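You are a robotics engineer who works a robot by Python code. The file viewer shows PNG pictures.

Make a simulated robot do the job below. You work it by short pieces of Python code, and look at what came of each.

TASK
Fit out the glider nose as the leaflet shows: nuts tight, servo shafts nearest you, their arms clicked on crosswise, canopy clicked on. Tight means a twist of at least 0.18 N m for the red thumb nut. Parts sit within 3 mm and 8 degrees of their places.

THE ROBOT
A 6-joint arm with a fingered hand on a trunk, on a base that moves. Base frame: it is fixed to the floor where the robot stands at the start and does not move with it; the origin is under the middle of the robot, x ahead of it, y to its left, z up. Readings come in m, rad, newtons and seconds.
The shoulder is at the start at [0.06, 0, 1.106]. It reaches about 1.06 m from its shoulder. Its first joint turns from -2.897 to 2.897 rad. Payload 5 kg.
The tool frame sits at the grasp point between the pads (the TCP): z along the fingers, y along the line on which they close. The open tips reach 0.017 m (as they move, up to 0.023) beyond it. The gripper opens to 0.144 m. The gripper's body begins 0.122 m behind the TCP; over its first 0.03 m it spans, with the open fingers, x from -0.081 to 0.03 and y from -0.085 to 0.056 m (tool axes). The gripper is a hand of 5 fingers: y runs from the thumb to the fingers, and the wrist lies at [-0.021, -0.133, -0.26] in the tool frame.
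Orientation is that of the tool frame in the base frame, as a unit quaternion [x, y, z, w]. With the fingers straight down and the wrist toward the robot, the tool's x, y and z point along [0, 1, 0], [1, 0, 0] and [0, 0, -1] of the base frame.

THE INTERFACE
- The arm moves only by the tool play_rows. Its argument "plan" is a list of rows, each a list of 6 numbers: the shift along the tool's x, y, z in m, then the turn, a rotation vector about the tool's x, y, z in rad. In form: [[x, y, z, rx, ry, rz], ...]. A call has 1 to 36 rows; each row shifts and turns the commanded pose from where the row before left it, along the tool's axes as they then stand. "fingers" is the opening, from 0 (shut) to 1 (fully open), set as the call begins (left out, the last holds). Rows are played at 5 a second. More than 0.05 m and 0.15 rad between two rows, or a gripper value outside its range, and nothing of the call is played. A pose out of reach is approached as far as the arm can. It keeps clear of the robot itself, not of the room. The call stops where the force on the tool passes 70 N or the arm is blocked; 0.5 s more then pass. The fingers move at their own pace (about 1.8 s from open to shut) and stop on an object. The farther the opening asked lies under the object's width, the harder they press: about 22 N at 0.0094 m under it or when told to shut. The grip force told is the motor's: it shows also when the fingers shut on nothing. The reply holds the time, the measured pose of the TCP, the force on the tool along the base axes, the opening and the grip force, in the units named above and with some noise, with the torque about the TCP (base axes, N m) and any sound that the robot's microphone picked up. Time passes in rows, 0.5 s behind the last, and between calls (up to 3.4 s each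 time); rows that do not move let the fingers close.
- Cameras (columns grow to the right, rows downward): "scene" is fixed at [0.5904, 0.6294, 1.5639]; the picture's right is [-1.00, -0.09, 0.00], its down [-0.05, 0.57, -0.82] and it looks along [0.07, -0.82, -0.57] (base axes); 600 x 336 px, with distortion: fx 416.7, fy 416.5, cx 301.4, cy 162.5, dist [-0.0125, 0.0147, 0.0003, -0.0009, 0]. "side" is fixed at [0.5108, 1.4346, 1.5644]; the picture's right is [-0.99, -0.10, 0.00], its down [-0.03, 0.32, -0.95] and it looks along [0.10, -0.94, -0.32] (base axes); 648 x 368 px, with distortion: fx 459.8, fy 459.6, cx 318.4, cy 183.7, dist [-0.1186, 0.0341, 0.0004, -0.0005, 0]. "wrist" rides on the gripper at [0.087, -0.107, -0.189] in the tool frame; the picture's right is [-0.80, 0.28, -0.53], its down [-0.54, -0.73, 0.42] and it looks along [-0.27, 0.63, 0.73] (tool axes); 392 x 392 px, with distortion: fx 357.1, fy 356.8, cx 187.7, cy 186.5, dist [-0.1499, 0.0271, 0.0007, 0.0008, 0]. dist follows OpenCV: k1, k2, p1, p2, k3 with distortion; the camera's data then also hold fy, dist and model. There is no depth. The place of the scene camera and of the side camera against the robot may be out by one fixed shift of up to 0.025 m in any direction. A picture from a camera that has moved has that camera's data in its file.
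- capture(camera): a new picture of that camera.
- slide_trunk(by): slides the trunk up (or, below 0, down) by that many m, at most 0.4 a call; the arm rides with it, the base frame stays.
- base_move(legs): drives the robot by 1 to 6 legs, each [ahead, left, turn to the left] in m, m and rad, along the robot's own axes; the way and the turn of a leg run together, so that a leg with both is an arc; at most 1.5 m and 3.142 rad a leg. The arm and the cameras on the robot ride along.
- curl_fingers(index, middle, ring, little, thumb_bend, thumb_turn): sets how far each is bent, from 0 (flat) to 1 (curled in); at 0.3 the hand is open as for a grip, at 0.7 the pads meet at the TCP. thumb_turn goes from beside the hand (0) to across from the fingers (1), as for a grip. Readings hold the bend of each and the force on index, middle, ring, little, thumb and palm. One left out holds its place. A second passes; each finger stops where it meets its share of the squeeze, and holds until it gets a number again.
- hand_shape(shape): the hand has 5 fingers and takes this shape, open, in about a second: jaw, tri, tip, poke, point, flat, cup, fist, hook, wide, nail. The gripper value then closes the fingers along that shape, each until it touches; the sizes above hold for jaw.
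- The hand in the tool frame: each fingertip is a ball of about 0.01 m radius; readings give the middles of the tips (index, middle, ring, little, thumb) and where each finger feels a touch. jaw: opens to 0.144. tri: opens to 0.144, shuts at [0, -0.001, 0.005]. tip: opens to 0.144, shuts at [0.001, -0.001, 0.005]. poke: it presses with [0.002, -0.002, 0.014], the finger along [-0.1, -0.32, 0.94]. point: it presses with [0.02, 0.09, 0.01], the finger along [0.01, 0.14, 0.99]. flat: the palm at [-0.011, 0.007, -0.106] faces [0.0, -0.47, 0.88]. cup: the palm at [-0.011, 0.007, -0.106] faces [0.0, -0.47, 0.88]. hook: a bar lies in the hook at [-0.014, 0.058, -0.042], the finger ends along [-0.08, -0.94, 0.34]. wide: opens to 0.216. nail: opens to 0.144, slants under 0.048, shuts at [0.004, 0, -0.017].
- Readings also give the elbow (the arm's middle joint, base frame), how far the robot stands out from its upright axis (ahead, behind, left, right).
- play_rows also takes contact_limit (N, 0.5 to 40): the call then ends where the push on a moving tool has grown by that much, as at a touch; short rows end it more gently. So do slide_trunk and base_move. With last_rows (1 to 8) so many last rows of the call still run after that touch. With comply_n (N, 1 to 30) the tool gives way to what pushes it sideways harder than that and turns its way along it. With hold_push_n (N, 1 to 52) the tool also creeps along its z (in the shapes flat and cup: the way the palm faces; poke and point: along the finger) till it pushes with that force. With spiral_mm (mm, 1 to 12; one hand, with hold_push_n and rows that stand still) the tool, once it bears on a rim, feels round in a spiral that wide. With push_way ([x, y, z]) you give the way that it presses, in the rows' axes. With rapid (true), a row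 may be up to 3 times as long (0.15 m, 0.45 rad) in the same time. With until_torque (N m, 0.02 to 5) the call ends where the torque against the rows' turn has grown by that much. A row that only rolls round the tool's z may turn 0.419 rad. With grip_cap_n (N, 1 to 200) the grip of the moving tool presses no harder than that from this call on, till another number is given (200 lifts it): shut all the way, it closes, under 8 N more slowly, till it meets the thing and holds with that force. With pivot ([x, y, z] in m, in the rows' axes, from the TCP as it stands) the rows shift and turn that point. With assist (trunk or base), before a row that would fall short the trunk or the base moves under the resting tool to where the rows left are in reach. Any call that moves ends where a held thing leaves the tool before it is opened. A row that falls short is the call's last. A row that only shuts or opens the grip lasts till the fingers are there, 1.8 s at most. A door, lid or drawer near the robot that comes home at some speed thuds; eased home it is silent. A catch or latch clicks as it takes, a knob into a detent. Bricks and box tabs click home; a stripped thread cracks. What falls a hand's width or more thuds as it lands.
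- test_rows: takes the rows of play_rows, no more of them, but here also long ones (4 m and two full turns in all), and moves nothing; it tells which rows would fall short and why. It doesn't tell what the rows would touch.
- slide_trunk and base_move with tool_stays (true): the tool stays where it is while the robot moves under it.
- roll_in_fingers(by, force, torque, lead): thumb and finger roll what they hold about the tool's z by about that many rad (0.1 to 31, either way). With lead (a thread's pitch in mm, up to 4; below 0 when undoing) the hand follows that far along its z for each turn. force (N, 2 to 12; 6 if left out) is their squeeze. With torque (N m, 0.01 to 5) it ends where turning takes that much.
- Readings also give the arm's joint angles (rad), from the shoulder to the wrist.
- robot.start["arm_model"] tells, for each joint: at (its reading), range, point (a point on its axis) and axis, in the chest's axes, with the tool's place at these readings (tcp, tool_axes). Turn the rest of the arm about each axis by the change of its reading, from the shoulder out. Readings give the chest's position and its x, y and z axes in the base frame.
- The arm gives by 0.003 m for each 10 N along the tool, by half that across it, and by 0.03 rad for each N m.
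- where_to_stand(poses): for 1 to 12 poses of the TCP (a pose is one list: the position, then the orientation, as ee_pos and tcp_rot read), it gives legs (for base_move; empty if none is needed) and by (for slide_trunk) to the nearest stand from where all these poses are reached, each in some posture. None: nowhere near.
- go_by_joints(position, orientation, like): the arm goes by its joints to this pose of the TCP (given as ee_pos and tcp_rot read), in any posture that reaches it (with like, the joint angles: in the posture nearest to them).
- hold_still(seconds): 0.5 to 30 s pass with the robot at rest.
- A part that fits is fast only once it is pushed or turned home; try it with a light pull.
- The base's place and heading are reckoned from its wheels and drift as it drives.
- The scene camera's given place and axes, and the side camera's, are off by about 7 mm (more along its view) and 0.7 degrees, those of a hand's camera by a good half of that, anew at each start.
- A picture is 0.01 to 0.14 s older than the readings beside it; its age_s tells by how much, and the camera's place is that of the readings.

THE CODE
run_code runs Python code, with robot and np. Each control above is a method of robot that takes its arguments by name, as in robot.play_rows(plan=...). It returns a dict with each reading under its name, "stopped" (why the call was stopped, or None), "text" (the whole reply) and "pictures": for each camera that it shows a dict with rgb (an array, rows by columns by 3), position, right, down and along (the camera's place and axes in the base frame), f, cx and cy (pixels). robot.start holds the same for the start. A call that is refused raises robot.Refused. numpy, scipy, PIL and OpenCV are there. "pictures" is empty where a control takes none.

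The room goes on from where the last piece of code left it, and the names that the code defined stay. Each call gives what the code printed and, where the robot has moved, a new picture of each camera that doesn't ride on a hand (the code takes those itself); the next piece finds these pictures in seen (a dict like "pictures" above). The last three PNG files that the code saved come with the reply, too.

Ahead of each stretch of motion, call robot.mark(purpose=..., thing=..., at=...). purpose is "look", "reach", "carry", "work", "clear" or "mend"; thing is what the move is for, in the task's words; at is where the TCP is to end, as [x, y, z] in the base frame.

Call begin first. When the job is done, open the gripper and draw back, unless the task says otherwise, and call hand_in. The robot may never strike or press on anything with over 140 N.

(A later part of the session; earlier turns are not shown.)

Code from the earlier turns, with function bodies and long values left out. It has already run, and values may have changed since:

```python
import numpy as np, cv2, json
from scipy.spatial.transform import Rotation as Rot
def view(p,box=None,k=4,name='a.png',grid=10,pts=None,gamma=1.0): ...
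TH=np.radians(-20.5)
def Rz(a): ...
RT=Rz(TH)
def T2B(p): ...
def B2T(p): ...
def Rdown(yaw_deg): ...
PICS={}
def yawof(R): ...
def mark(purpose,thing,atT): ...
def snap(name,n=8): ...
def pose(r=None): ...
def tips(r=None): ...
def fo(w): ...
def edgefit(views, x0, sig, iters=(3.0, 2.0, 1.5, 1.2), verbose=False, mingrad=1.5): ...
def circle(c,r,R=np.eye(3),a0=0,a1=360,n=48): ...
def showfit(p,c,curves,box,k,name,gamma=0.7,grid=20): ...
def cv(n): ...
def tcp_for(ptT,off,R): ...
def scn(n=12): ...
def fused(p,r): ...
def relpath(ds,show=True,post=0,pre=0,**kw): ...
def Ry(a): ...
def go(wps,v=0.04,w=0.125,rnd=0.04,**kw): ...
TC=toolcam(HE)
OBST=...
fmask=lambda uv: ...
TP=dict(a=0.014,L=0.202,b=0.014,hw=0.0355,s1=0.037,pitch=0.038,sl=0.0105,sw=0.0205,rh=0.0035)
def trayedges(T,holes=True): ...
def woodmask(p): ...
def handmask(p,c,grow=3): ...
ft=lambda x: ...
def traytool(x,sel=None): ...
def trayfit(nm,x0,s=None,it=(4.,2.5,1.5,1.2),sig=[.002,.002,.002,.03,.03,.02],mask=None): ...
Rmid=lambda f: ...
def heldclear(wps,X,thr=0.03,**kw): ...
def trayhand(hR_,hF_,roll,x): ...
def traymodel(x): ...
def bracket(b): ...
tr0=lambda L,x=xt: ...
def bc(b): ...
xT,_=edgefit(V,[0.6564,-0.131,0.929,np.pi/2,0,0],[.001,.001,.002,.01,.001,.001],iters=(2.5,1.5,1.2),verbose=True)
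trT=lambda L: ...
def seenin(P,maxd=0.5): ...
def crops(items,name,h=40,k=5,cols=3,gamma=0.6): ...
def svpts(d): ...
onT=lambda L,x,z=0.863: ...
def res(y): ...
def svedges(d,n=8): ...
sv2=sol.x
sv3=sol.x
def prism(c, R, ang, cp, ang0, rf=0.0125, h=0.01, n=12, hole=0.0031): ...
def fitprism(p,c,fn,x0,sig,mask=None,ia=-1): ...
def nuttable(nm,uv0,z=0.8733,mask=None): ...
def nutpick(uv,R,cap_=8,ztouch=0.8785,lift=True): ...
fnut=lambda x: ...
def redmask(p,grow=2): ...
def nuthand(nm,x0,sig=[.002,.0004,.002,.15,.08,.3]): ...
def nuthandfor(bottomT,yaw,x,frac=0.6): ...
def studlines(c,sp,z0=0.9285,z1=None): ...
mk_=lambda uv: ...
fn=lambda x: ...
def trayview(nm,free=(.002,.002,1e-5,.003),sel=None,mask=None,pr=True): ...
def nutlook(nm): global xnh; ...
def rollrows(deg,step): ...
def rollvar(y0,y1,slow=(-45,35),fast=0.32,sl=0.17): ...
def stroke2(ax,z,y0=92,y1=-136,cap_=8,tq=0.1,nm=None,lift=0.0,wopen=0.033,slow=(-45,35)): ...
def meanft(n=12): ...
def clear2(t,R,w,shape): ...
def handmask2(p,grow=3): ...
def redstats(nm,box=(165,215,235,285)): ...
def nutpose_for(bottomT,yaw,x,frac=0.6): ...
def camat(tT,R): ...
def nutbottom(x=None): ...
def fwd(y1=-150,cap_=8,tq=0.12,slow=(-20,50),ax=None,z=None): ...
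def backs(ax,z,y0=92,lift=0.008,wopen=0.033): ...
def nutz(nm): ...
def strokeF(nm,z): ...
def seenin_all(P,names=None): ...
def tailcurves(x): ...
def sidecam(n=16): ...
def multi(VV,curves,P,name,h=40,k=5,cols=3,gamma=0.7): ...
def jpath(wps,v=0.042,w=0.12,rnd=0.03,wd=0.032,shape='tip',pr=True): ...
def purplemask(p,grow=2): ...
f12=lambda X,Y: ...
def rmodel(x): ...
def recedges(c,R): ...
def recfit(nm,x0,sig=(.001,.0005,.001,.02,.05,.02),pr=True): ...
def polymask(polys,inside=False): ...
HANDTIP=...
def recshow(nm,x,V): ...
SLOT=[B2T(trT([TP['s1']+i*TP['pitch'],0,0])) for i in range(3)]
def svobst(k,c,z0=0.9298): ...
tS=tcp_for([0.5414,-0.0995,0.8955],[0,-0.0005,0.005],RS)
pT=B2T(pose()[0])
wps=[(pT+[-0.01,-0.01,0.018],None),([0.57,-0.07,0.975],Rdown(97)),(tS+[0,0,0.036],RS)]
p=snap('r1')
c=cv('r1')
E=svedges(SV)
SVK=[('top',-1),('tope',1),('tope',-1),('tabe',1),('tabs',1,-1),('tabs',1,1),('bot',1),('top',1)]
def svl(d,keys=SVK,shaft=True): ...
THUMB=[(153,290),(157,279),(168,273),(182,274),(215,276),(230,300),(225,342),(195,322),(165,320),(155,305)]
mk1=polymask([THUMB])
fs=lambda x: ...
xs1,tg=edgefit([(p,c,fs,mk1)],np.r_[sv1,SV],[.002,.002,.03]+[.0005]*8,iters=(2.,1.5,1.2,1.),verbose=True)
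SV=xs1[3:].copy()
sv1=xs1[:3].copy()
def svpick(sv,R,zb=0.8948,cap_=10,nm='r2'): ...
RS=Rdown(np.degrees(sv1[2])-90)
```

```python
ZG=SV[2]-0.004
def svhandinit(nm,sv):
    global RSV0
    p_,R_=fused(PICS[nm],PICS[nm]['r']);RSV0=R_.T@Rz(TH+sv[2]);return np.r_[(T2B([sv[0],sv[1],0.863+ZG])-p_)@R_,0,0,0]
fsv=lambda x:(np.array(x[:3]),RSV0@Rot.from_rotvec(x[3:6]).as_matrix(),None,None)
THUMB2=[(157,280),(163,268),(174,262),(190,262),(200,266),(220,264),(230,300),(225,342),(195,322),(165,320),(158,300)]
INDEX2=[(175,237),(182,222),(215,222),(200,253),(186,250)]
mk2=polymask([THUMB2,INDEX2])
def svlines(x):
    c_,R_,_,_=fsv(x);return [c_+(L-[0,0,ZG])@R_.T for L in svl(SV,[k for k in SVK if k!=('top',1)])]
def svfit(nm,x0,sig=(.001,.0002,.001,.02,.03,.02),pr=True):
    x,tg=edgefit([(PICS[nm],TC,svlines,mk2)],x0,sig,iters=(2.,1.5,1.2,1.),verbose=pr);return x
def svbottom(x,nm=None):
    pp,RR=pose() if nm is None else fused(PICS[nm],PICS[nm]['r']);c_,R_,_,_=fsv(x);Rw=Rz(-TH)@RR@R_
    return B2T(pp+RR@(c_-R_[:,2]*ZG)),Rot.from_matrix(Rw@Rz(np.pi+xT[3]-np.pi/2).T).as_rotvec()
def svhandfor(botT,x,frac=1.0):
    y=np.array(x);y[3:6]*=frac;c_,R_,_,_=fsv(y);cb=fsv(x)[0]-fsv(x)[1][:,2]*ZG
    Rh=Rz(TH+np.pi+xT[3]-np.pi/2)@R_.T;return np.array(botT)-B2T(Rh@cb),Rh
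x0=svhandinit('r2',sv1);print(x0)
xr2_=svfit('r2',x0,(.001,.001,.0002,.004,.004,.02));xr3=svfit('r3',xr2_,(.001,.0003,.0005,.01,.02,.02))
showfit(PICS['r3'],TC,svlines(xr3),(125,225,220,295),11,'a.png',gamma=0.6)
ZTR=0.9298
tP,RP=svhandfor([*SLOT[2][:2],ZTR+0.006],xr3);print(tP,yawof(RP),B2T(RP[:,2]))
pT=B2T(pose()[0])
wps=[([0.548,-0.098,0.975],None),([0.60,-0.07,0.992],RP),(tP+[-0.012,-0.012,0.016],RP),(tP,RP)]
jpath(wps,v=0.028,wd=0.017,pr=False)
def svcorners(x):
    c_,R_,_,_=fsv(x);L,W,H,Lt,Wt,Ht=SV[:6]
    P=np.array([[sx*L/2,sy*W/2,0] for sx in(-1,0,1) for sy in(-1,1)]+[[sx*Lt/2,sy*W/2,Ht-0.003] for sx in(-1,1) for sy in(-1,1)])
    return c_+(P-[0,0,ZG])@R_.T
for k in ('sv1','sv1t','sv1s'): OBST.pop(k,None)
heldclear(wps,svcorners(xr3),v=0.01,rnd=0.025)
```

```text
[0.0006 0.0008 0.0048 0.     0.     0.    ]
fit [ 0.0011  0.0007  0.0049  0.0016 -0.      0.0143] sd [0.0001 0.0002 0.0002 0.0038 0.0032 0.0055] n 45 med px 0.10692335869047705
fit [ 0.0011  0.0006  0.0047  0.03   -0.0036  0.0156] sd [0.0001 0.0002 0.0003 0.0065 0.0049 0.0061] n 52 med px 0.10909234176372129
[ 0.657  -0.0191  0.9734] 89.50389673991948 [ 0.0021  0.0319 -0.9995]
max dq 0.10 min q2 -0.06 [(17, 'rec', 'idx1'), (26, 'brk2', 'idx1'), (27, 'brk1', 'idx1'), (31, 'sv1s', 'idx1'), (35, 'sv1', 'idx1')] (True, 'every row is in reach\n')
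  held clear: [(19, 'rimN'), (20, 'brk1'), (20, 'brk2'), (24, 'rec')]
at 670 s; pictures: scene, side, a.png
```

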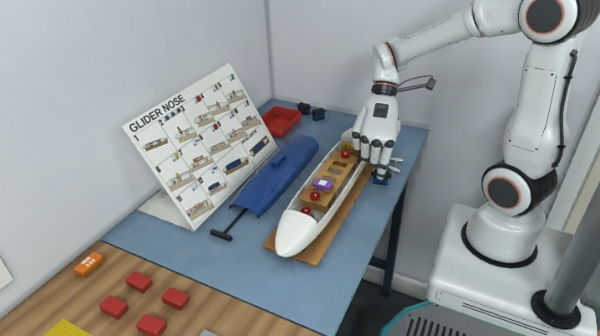

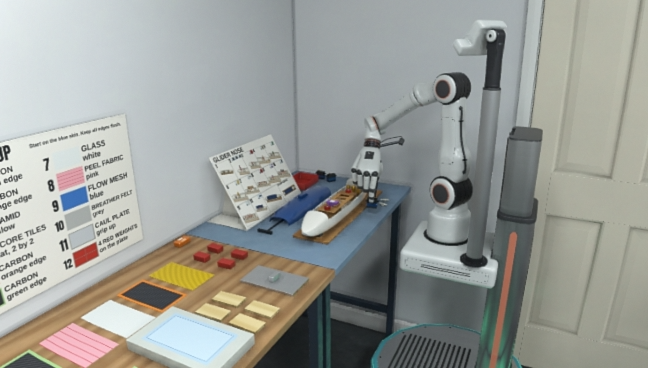

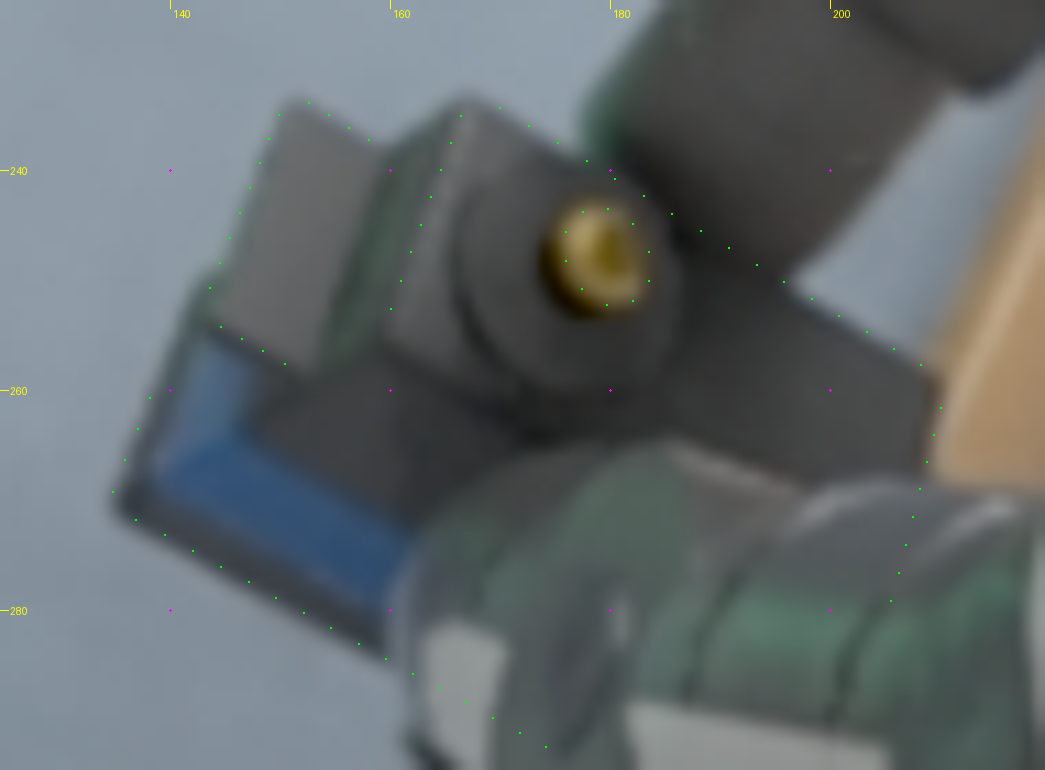

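```python
xs_=xr3.copy();xs_[3]=0.012
tP,RP=svhandfor([*SLOT[2][:2],ZTR+0.006],xs_)
wps=[([0.548,-0.098,0.975],None),([0.60,-0.07,0.990],RP),(tP+[-0.010,-0.010,0.014],RP),(tP,RP)]
r=go(wps,v=0.028,w=0.1,rnd=0.025);tips();p=snap('r4')
SERVOMASK=[(131,272),(140,246),(150,229),(170,229),(215,256),(212,275),(160,292)]
mk3=polymask([HANDTIP,SERVOMASK,THUMB2])
def trayview2(nm,mask,z=ZTR,zs=1e-5):
    p=PICS[nm];E=trayedges(TP,False);mm=lambda x:[(E[k]@Rz(x[3]).T+x[:3])@RT.T for k in E]
    x0=xT[:4].copy();x0[2]=z
    x,tg=edgefit([(p,cv(nm),mm,mask)],x0,[.002,.002,zs,.002],iters=(3,2.,1.5,1.2));return x,mm
def svcheck(nm,x0,k,mask=None,box=(105,205,225,315)):
    p=PICS[nm];x=svfit(nm,x0,(.001,.0002,.0005,.01,.03,.02));b,rv=svbottom(x,nm)
    xv,mm=trayview2(nm,mask or mk3);sl=np.array([TP['s1']+k*TP['pitch'],0,0])@Rz(xv[3]).T+xv[:3]
    print('bottom',b,'rot',rv.round(3),'slot',sl,'off mm',((b-sl)*1000).round(1))
    pp,RR=fused(p,p['r']);showfit(p,cv(nm),mm(xv)+[pp+L@RR.T for L in svlines(x)],box,9,'a.png',gamma=0.65)
    return x,b,sl
xr4,b,sl=svcheck('r4',xr3,2)
```

```text
t672.3 T [ 0.6564 -0.0187  0.9685] yaw 89.3 z [-0.004  0.013] F [-0.1  0.2 -0.6] Tq [ 0.   -0.03 -0.01] w 0.0159 gf 9.8 ff [8.5, 0.0, 0.1, 0.0, 8.5, 0.0] 
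    ['touch: [[0.0008, 0.011, 0.0049], -, -, -, [0.0013, -0.0093, 0.004]]']
tips [0.0005, 0.0183, 0.0061] [0.0014, -0.0187, 0.0039] mid [-0.0122, -0.0029, -0.0839]
fit [ 0.0015  0.0005  0.0047  0.0438 -0.0041 -0.0066] sd [0.0001 0.0002 0.0003 0.0051 0.0053 0.0064] n 51 med px 0.25863264648613077
bottom [ 0.6546 -0.0193  0.9309] rot [-0.033  0.007 -0.026] slot [ 0.6565 -0.0176  0.9298] off mm [-1.9 -1.7  1.1]
at 672 s; pictures: scene, side, a.png
```

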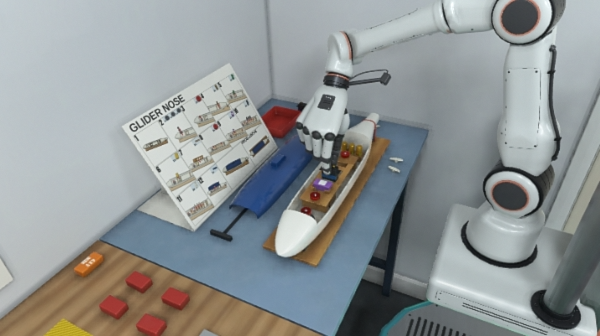

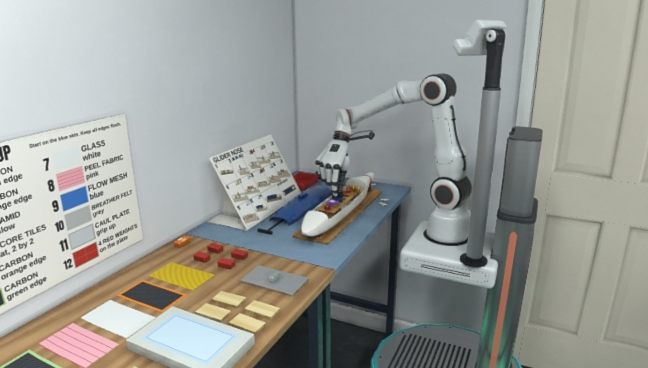

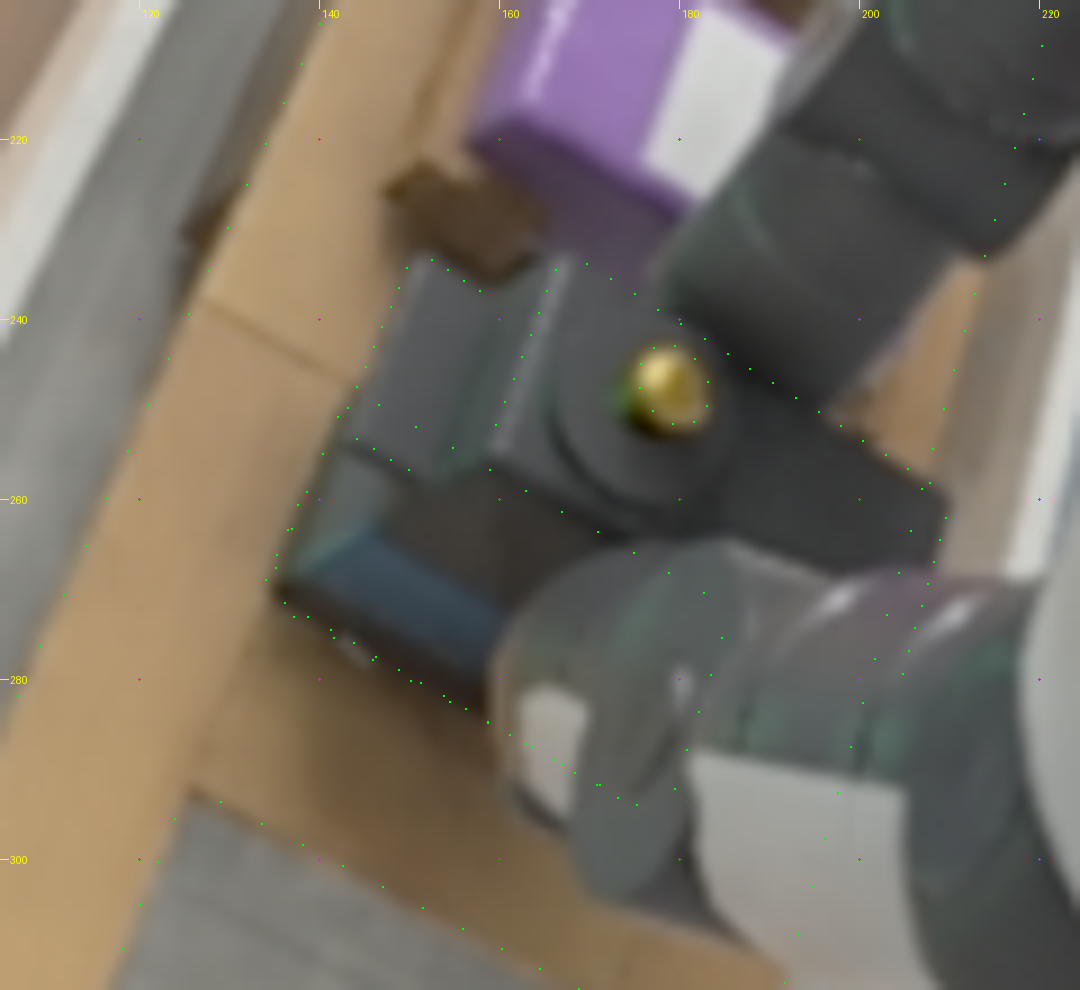

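```python
for x in (xr2_,xr3,xs_): b,rv=svbottom(x);print(((b-sl)*1000).round(1),rv.round(3))
xv,mm=trayview2('r4',mk3,zs=0.002);print(xv-xT[:4])
view(PICS['r4'],(120,235,175,300),16,'b.png',grid=10,gamma=0.55)
```

```text
[-1.3 -0.1  1. ] [ 0.009  0.003 -0.005]
[-1.4 -1.1  1.1] [-0.019  0.006 -0.004]
[-1.4 -0.5  1.1] [-0.001  0.006 -0.004]
[ 0.0003  0.0007  0.0013 -0.0029]
at 672 s; pictures: b.png
```

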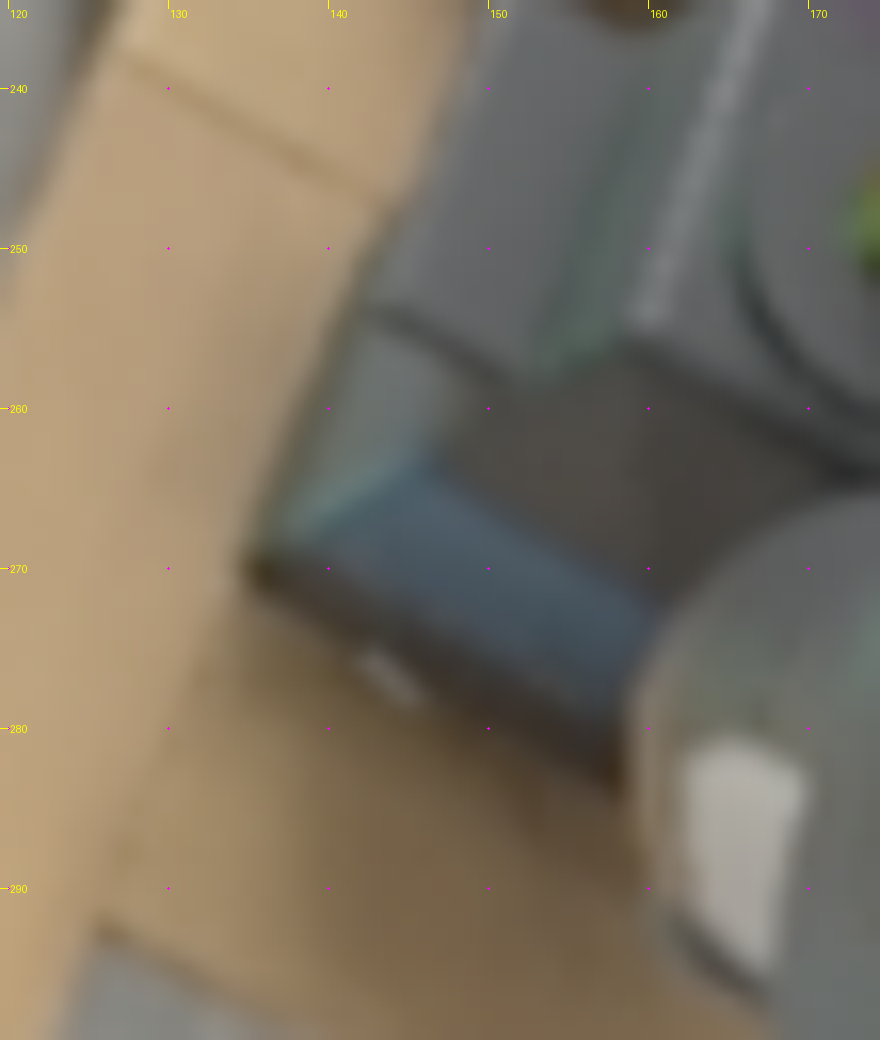

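```python
r=relpath([[0.0013,0.0005,0.0],[0,0,0],[0,0,-0.0015],[0,0,-0.0015],[0,0,-0.002]],contact_limit=2.5);tips();snap('r5')
b,rv=svbottom(xs_);print(((b-sl)*1000).round(1))
view(PICS['r5'],(105,205,225,315),8,'b.png',grid=10,gamma=0.6)
```

```text
t673.6 T [ 0.6567 -0.0175  0.964 ] yaw 89.2 z [-0.003  0.014] F [ 0.2 -0.  -1.1] Tq [-0.01  0.06  0.01] w 0.0159 gf 10.2 ff [8.7, 0.0, 0.1, 0.0, 8.7, 0.0] 
    ['touch: [[0.0005, 0.0109, 0.005], -, -, -, [0.0009, -0.009, 0.0044]]']
tips [0.0005, 0.0183, 0.0061] [0.0014, -0.0187, 0.0039] mid [-0.0122, -0.0029, -0.0839]
[-1.1  0.8 -3.4]
at 674 s; pictures: scene, side, b.png
```

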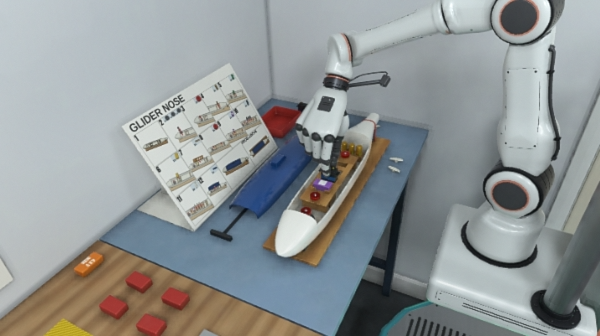

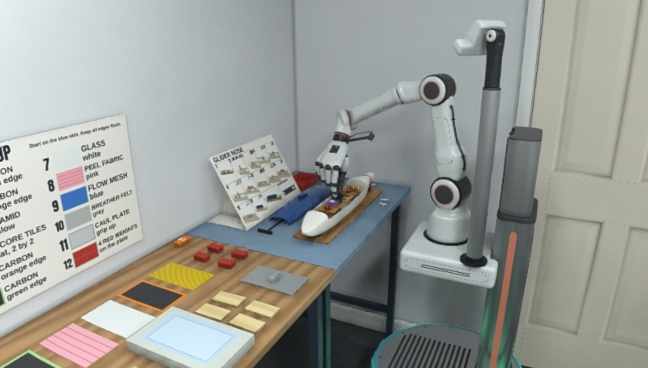

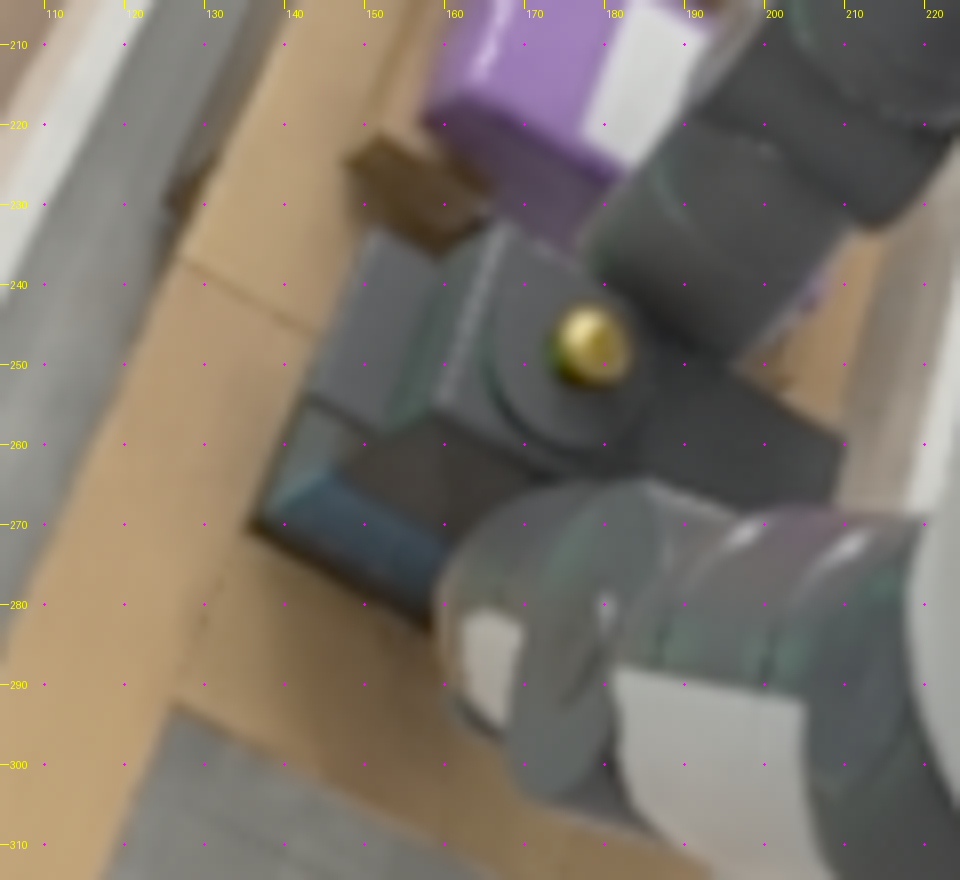

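```python
dz=B2T(pose()[0])[2]-0.9495
r=relpath([[0.0003,-0.0003,-dz/5]]+[[0,0,-dz/5]]*4,contact_limit=3);tips();snap('r6')
pT=B2T(pose()[0]);mark('clear','servo',pT+[0,0,0.02])
r=relpath([[0,-0.0003,0.0],[0,0,0.001],[0,0,0.005],[0,0,0.012]],fingers=fo(0.022));p=snap('r7')
def seated(c,z0=ZTR,ang=None): return [onT(L,[c[0],c[1],np.pi+0.004 if ang is None else ang],z=z0-SV[5]+0.0025) for L in svl(SV,[('top',-1),('tope',1),('tope',-1),('tabe',1),('tabs',1,-1),('tabs',1,1),('top',1)])]
showfit(p,cv('r7'),seated(sl),(105,205,225,315),9,'a.png',gamma=0.65)
S=scn();crops([(S,[0.656,-0.03,0.935])],'b.png',h=30,k=14,cols=1,gamma=0.8)
```

```text
t675.0 T [ 0.6579 -0.0189  0.9509] yaw 89.2 z [-0.003  0.013] F [ 0.1  1.5 -0.7] Tq [ 0.03 -0.02  0.02] w 0.0159 gf 9.6 ff [9.3, 0.0, 0.0, 0.0, 7.8, 0.2] 
    ['touch: [[0.0008, 0.0109, 0.0056], -, -, -, [0.0012, -0.0099, 0.0037]]']
tips [0.0005, 0.0183, 0.0061] [0.0014, -0.0187, 0.0039] mid [-0.0122, -0.0029, -0.0839]
t676.7 T [ 0.6588 -0.0177  0.9681] yaw 89.3 z [-0.002  0.012] F [ 0.1  0.3 -0.7] Tq [0.02 0.02 0.01] w 0.0219 gf 0.2 ff [0.0, 0.0, 0.1, 0.0, 0.0, 0.1]
at 677 s; pictures: scene, side, a.png, b.png
```

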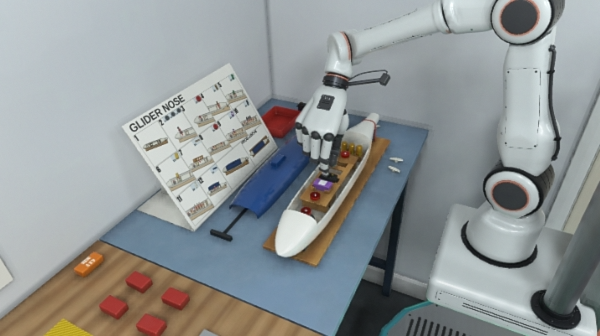

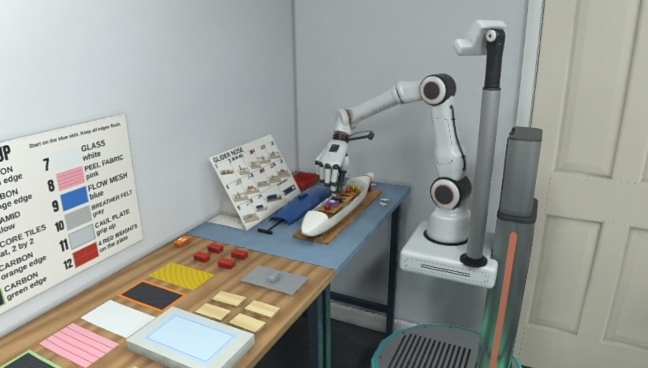

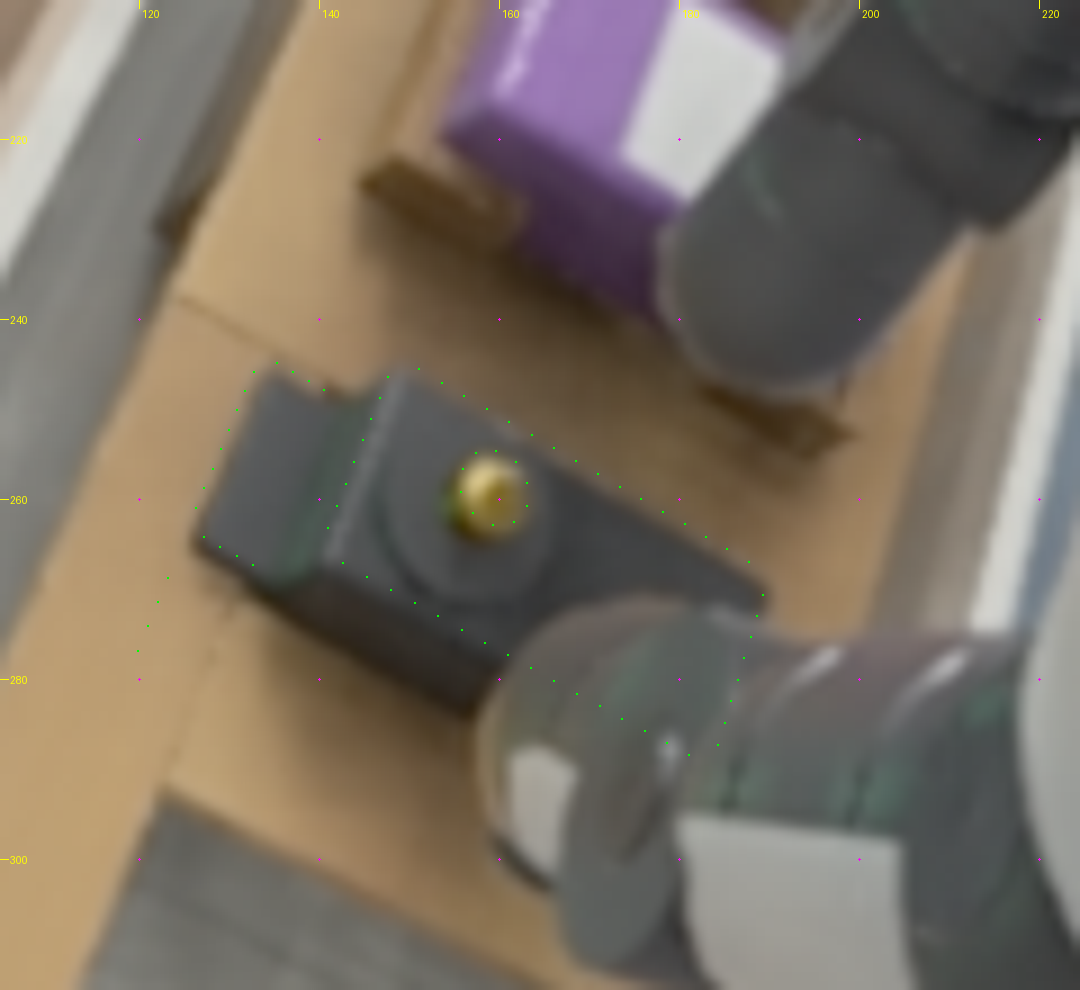

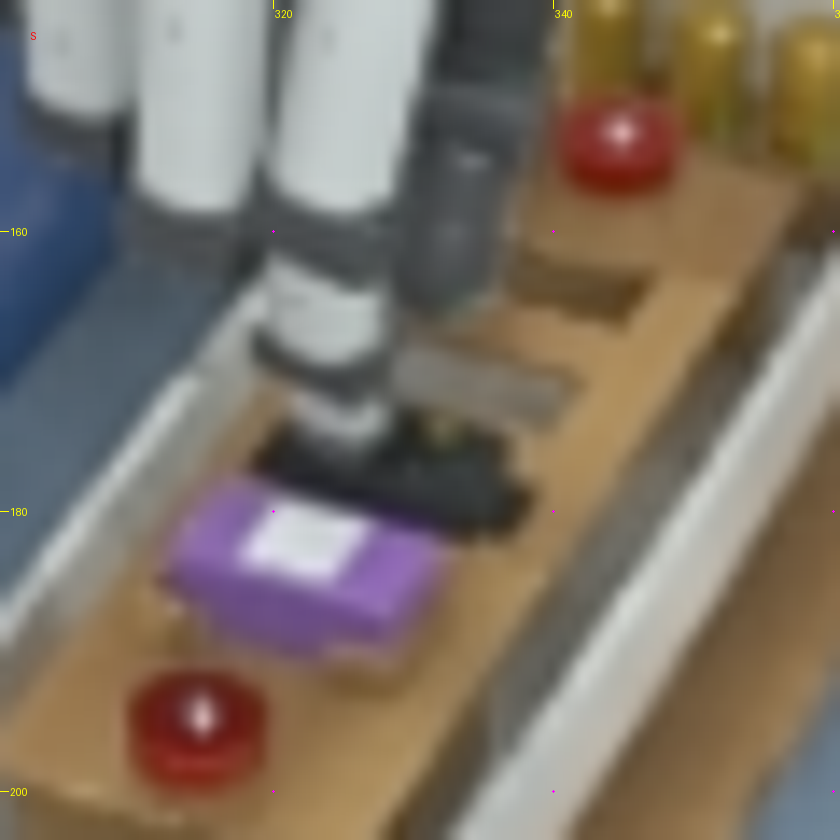

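```python
svobst(2,SLOT[2])
print(sv2,sv3)
for ln in (0,-0.1):
    R=Rdown(np.degrees(sv2[2])-90)@Ry(ln);t=tcp_for([sv2[0],sv2[1],0.8948],[0.0005,0,0.0045],R)
    print(ln,[o for o in clear2(t,R,0.03,'tip') if not o[1].startswith('sv2')][:5])
RS=Rdown(np.degrees(sv2[2])-90);tS=tcp_for([sv2[0],sv2[1],0.8948],[0.0005,0,0.0045],RS);pT=B2T(pose()[0])
wps=[(pT+[0.01,-0.012,0.018],Rdown(85)),([0.76,-0.19,0.995],Rdown(35)),([0.845,-0.37,0.975],Rdown(-28)),(tS+[0,0,0.038],RS)]
jpath(wps,v=0.042,w=0.135,wd=0.03)
```

```text
[ 0.8628 -0.4103  0.9285] [ 0.929  -0.4281 -0.0065]
0 [(10, 'sv3t', 'idx1'), (11, 'sv3', 'idx1'), (14, 'wallR', 'palm'), (33, 'sv3s', 'idx2'), (41, 'redbox', 'idx1')]
-0.1 [(9, 'sv3t', 'idx1'), (10, 'sv3', 'idx1'), (23, 'wallR', 'palm'), (31, 'sv3s', 'idx2'), (40, 'redbox', 'idx1')]
[ 0.6679 -0.0297  0.9815] 85 [ 0.25  0.09  1.91  0.19  1.58 -2.43] 0.07 [(24, 'S2', 'idx1'), (26, 'S2s', 'idx1')]
[ 0.6826 -0.054   0.9874] 77 [ 0.3   0.09  1.89  0.22  1.54 -2.34] 0.09 [(32, 'S2', 'idx1'), (42, 'S2s', 'idx1')]
[ 0.6967 -0.0788  0.9888] 70 [ 0.35  0.1   1.88  0.26  1.48 -2.25] 0.09 [(43, 'nutR', 'th1'), (44, 'rimF', 'idx1')]
[ 0.7106 -0.1031  0.9902] 62 [ 0.39  0.11  1.86  0.29  1.42 -2.15] 0.09 [(45, 'hullF', 'th1'), (46, 'nutR', 'th1')]
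[ 0.7247 -0.128   0.9915] 54 [ 0.42  0.12  1.84  0.33  1.35 -2.05] 0.1 [(47, 'hullF', 'th1'), (49, 'slug1', 'th1')]
[ 0.7388 -0.1528  0.9929] 47 [ 0.45  0.13  1.82  0.35  1.28 -1.94] 0.11 [(45, 'hoodR1', 'th1'), (50, 'hullF', 'th1')]
[ 0.7526 -0.1771  0.9942] 39 [ 0.48  0.15  1.8   0.37  1.2  -1.82] 0.12 [(38, 'hoodR1', 'th1'), (55, 'hullF', 'th1')]
[ 0.7649 -0.2006  0.9937] 31 [ 0.5   0.16  1.79  0.39  1.12 -1.69] 0.13 [(42, 'hoodR1', 'th1'), (60, 'hullF', 'th1')]
[ 0.7755 -0.2227  0.9914] 24 [ 0.51  0.17  1.78  0.39  1.03 -1.56] 0.14 [(48, 'hoodR1', 'th1'), (65, 'hullF', 'th1')]
[ 0.7857 -0.2444  0.989 ] 16 [ 0.52  0.19  1.77  0.39  0.95 -1.41] 0.14 [(54, 'hoodR1', 'th1'), (69, 'canopy', 'idx1')]
[ 0.7961 -0.2665  0.9865] 8 [ 0.53  0.2   1.75  0.36  0.86 -1.25] 0.16 [(61, 'hoodR1', 'th1'), (70, 'canopy', 'idx1')]
[ 0.8066 -0.2886  0.984 ] 0 [ 0.53  0.23  1.73  0.31  0.79 -1.06] 0.18 [(69, 'hoodR1', 'th1'), (80, 'canopy', 'idx1')]
[ 0.8168 -0.3103  0.9816] -7 [ 0.53  0.25  1.7   0.23  0.72 -0.86] 0.2 [(80, 'hoodR1', 'th1'), (90, 'canopy', 'th1')]
[ 0.8272 -0.3324  0.9792] -15 [ 0.52  0.29  1.66  0.12  0.67 -0.63] 0.23 [(81, 'sv2', 'idx1'), (82, 'sv2s', 'idx1')]
[ 0.8377 -0.3545  0.9767] -23 [ 0.52  0.33  1.62 -0.03  0.65 -0.38] 0.25 [(65, 'sv2s', 'idx1'), (67, 'sv2', 'idx1')]
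[ 0.8487 -0.3787  0.9657] -30 [ 0.51  0.38  1.56 -0.17  0.64 -0.16] 0.22 [(45, 'sv2s', 'idx1'), (45, 'wallR', 'palm')]
[ 0.8582 -0.4007  0.9466] -35 [ 0.52  0.45  1.52 -0.26  0.62 -0.01] 0.15 [(24, 'wallR', 'palm'), (28, 'sv2s', 'idx1')]
[ 0.8625 -0.4107  0.9373] -37 [ 0.52  0.48  1.49 -0.3   0.61  0.06] 0.07 [(14, 'wallR', 'palm'), (25, 'sv2s', 'idx1')]
max dq 0.25 min q2 0.09 [(14, 'wallR', 'palm'), (24, 'S2', 'idx1'), (25, 'sv2s', 'idx1'), (26, 'S2s', 'idx1'), (26, 'rec', 'idx1')] (True, 'every row is in reach\n')
at 677 s; pictures: scene, side
```

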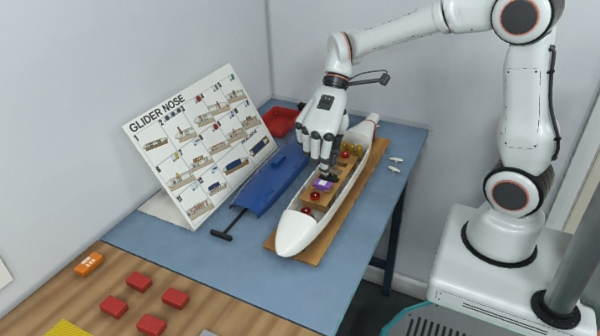

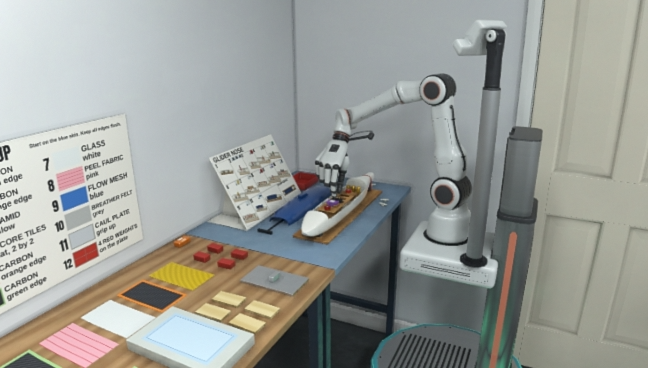

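```python
mark('reach','servo',tS)
r=go(wps,v=0.042,w=0.135,rnd=0.03,fingers=fo(0.030));p=snap('u1');c=cv('u1')
fs2=lambda x:[onT(L,x[:3]) for L in svl(SV)]
sv2n,tg=edgefit([(p,c,fs2,mk1)],sv2,[.003,.003,.05],iters=(4.,3.,2.,1.5,1.),verbose=True);print(np.degrees(sv2n[2]))
showfit(p,c,fs2(sv2n)+[onT(L,sv3) for L in svedges(SV).values()],(100,150,230,320),7,'a.png',gamma=0.6)
view(p,None,3,'b.png',grid=50,gamma=0.7)
```

```text
t681.4 T [ 0.8623 -0.4112  0.9363] yaw -36.8 z [-0.004 -0.   ] F [-0.9 -0.1 -0.3] Tq [0.01 0.01 0.04] w 0.0288 gf 0.1 ff [0.0, 0.1, 0.1, 0.0, 0.0, 0.0] 
fit [ 0.8643 -0.412   0.9165] sd [0.0001 0.0001 0.005 ] n 75 med px 0.19085290185349651
52.51114096891684
at 681 s; pictures: scene, side, a.png, b.png
```

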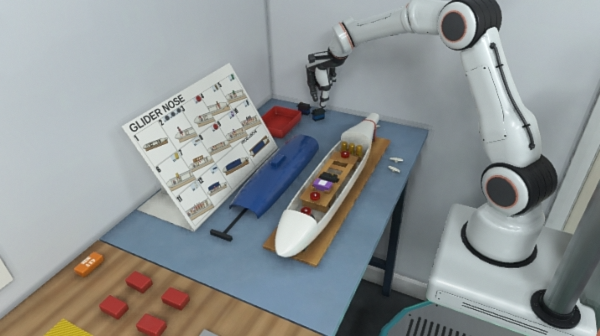

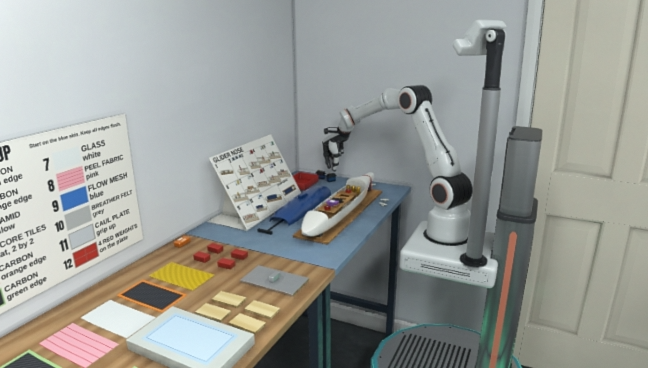

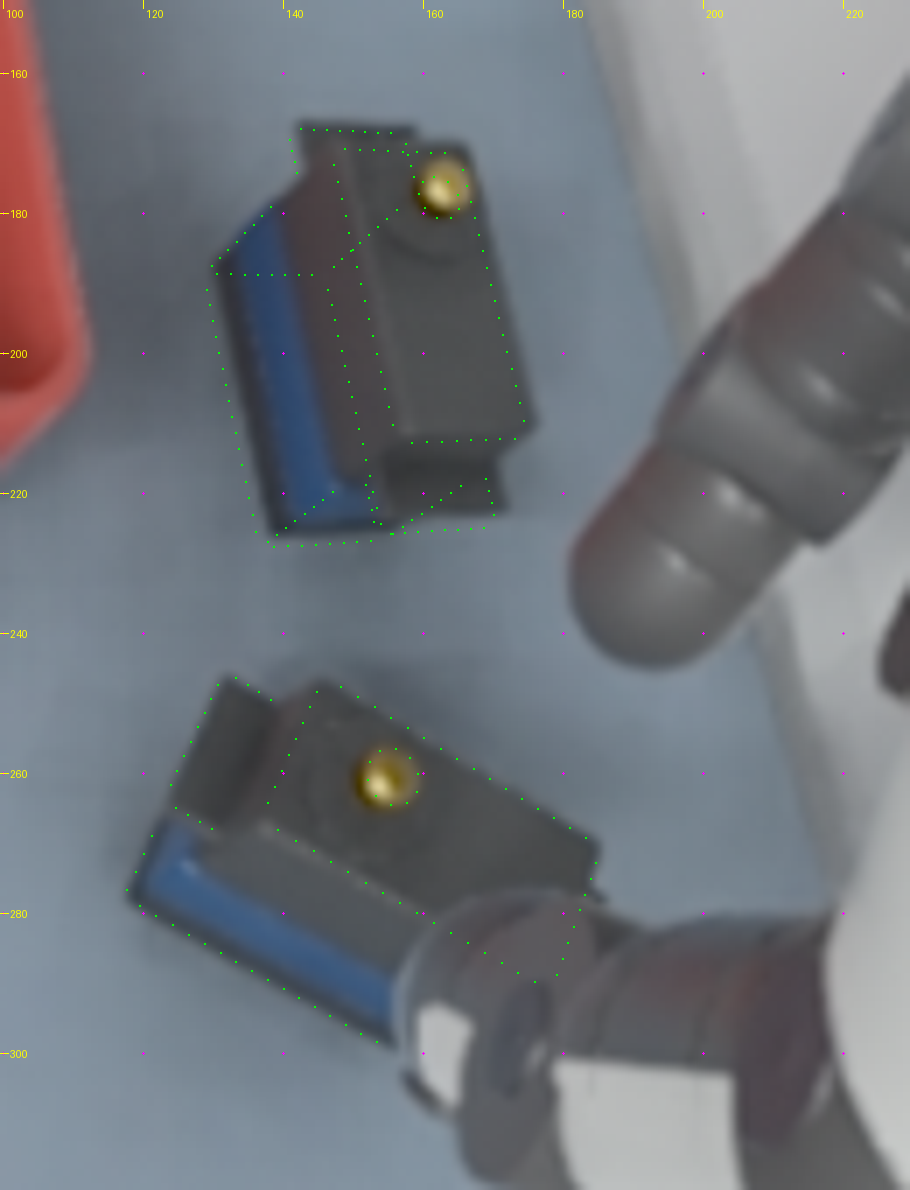

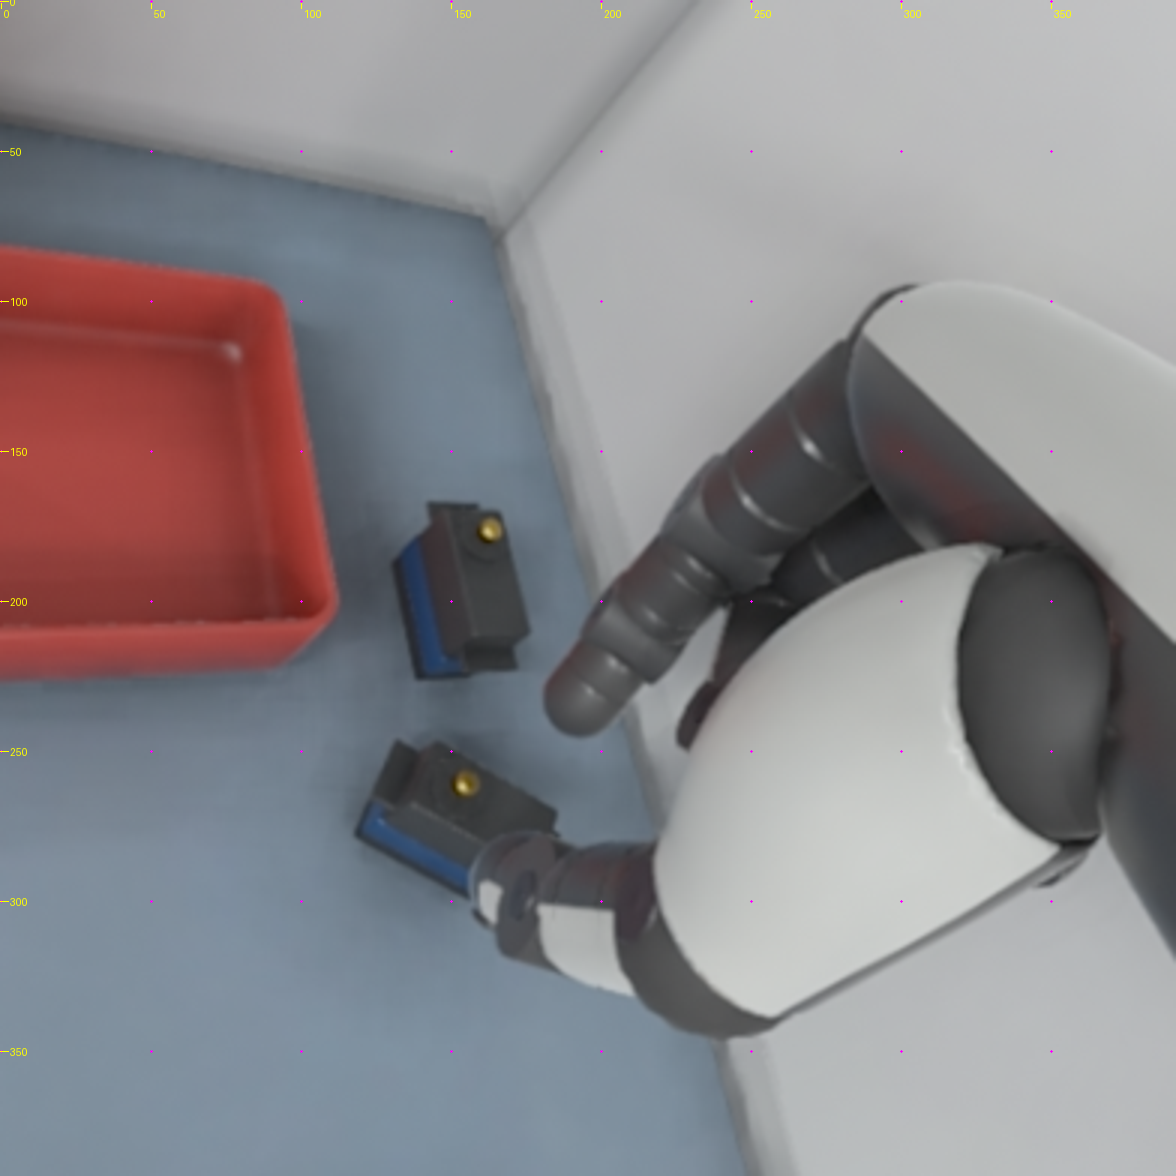

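```python
sv2=sv2n.copy()
k3=[('top',-1),('top',1),('tope',1),('tope',-1),('tabe',1),('tabe',-1),('bot',1),('bote',-1)]
fs3=lambda x:[onT(svedges(SV)[k],x) for k in k3]
sv3,_=edgefit([(p,c,fs3,None)],sv3+[0.0015,-0.001,0],[.003,.003,.05],iters=(2.,1.5,1.),verbose=True)
RS=Rdown(np.degrees(sv2[2])-90)
r=svpick(sv2,RS,zb=0.895,nm='u2')
mark('carry','servo',[*SLOT[1][:2],0.956])
r=relpath([[0,0,0.004],[0,0,0.010],[-0.001,0.001,0.016]]);tips();snap('u3')
x0=svhandinit('u2',sv2);print(x0)
xu2=svfit('u2',x0,(.001,.001,.0002,.004,.004,.02));xu3=svfit('u3',xu2,(.001,.0003,.0005,.01,.02,.02))
showfit(PICS['u3'],TC,svlines(xu3),(125,225,220,295),11,'a.png',gamma=0.6)
```

```text
fit [ 0.9302 -0.4298 -0.0084] sd [0.0001 0.0001 0.0075] n 83 med px 0.26646421699959805
err [0.0015 0.0006 0.0005]
t684.3 T [ 0.8651 -0.4118  0.8984] yaw -37.3 z [0.002 0.004] F [ 0.1  0.4 -0.2] Tq [ 0.   -0.04 -0.01] w 0.0168 gf 10.4 ff [8.7, 0.1, 0.0, 0.0, 8.6, 0.0] 
    ['mean force: [-0.04, -0.01, 0.19]', 'touch: [[0.0006, 0.0097, 0.006], -, -, -, [0.0003, -0.01, 0.0037]]']
tips [0.0026, 0.0172, 0.0063] [0.0003, -0.0192, 0.0041] mid [-0.0126, -0.0053, -0.0758]
t685.4 T [ 0.8639 -0.4103  0.9308] yaw -37.3 z [0.004 0.003] F [ 0.2  0.1 -0.7] Tq [0.02 0.02 0.  ] w 0.0168 gf 9.9 ff [9.2, 0.0, 0.1, 0.0, 9.3, 0.0] 
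    ['touch: [[0.0008, 0.0099, 0.005], -, -, -, [0.0005, -0.0098, 0.0042]]']
tips [0.0009, 0.0171, 0.0066] [0.0003, -0.0192, 0.0041] mid [-0.0118, -0.0029, -0.084]
[-0.0007 -0.0005  0.0026  0.      0.      0.    ]
fit [ 0.0003 -0.0003  0.0026  0.0012  0.001   0.0284] sd [0.0001 0.0002 0.0002 0.0038 0.0033 0.0058] n 33 med px 0.13341071865111684
fit [-0.0002 -0.0005  0.0027  0.0261 -0.0042  0.0141] sd [0.0001 0.0002 0.0003 0.0059 0.0055 0.0064] n 42 med px 0.10586754314587032
at 685 s; pictures: scene, side, a.png
```

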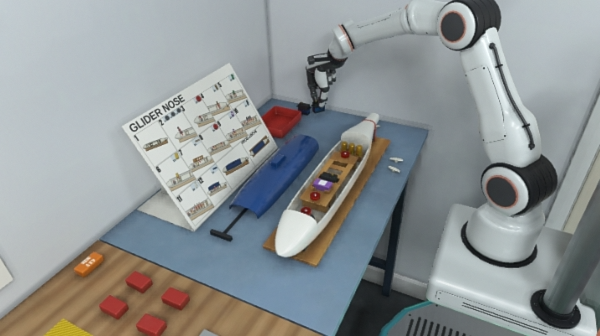

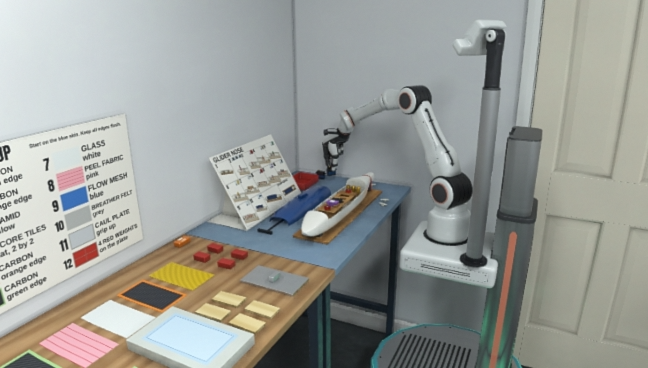

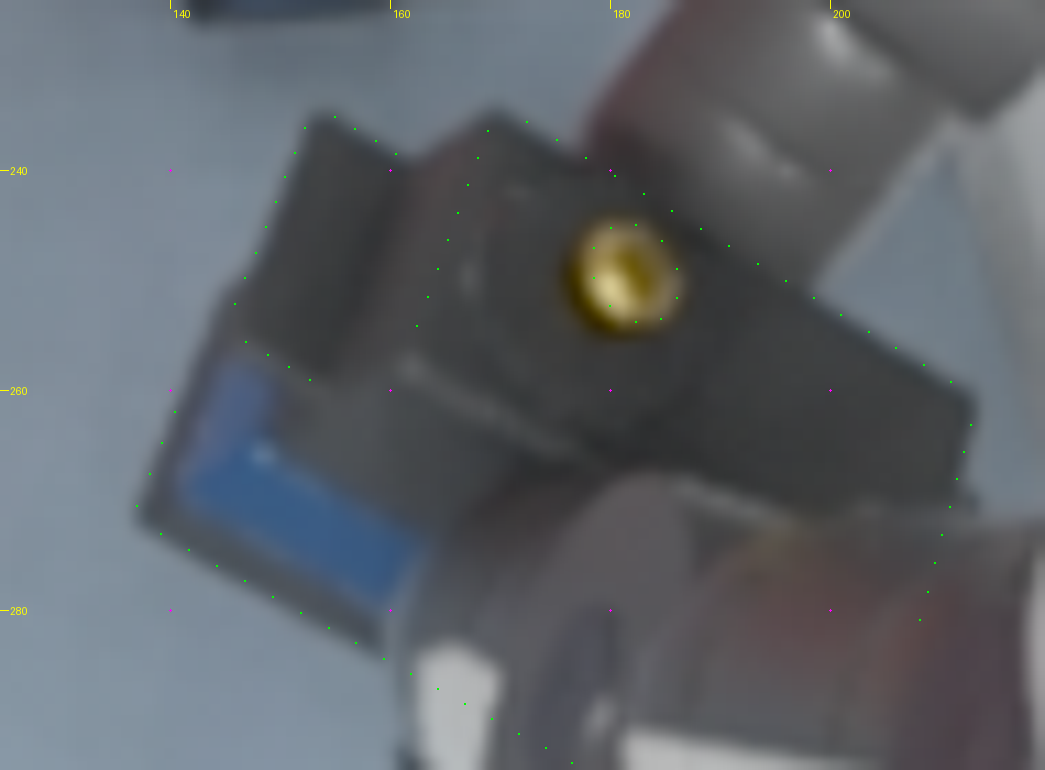

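```python
xs_=xu3.copy();xs_[3]=0.012
tP,RP=svhandfor([*SLOT[1][:2],ZTR+0.008],xs_);print(tP,yawof(RP))
for k in ('sv2','sv2t','sv2s'): OBST.pop(k,None)
wps=[([0.855,-0.385,0.965],Rdown(-30)),([0.775,-0.20,0.995],Rdown(35)),([0.69,-0.08,0.995],Rdown(80)),(tP+[0.004,-0.003,0.012],RP),(tP,RP)]
jpath(wps,v=0.038,w=0.125,wd=0.017,pr=False);heldclear(wps,svcorners(xs_),v=0.01,w=0.033,rnd=0.03)
```

```text
[ 0.6559 -0.0557  0.9734] 89.67385931040387
max dq 0.23 min q2 0.12 [(16, 'S2s', 'idx1'), (18, 'S2', 'idx1'), (26, 'wallR', 'palm'), (44, 'nutR', 'th1'), (46, 'rec', 'idx1')] (True, 'every row is in reach\n')
  held clear: [(19, 'S2'), (26, 'S2s'), (26, 'rimF'), (29, 'hullF'), (29, 'nutR'), (30, 'rimN')]
at 685 s; pictures: scene, side
```

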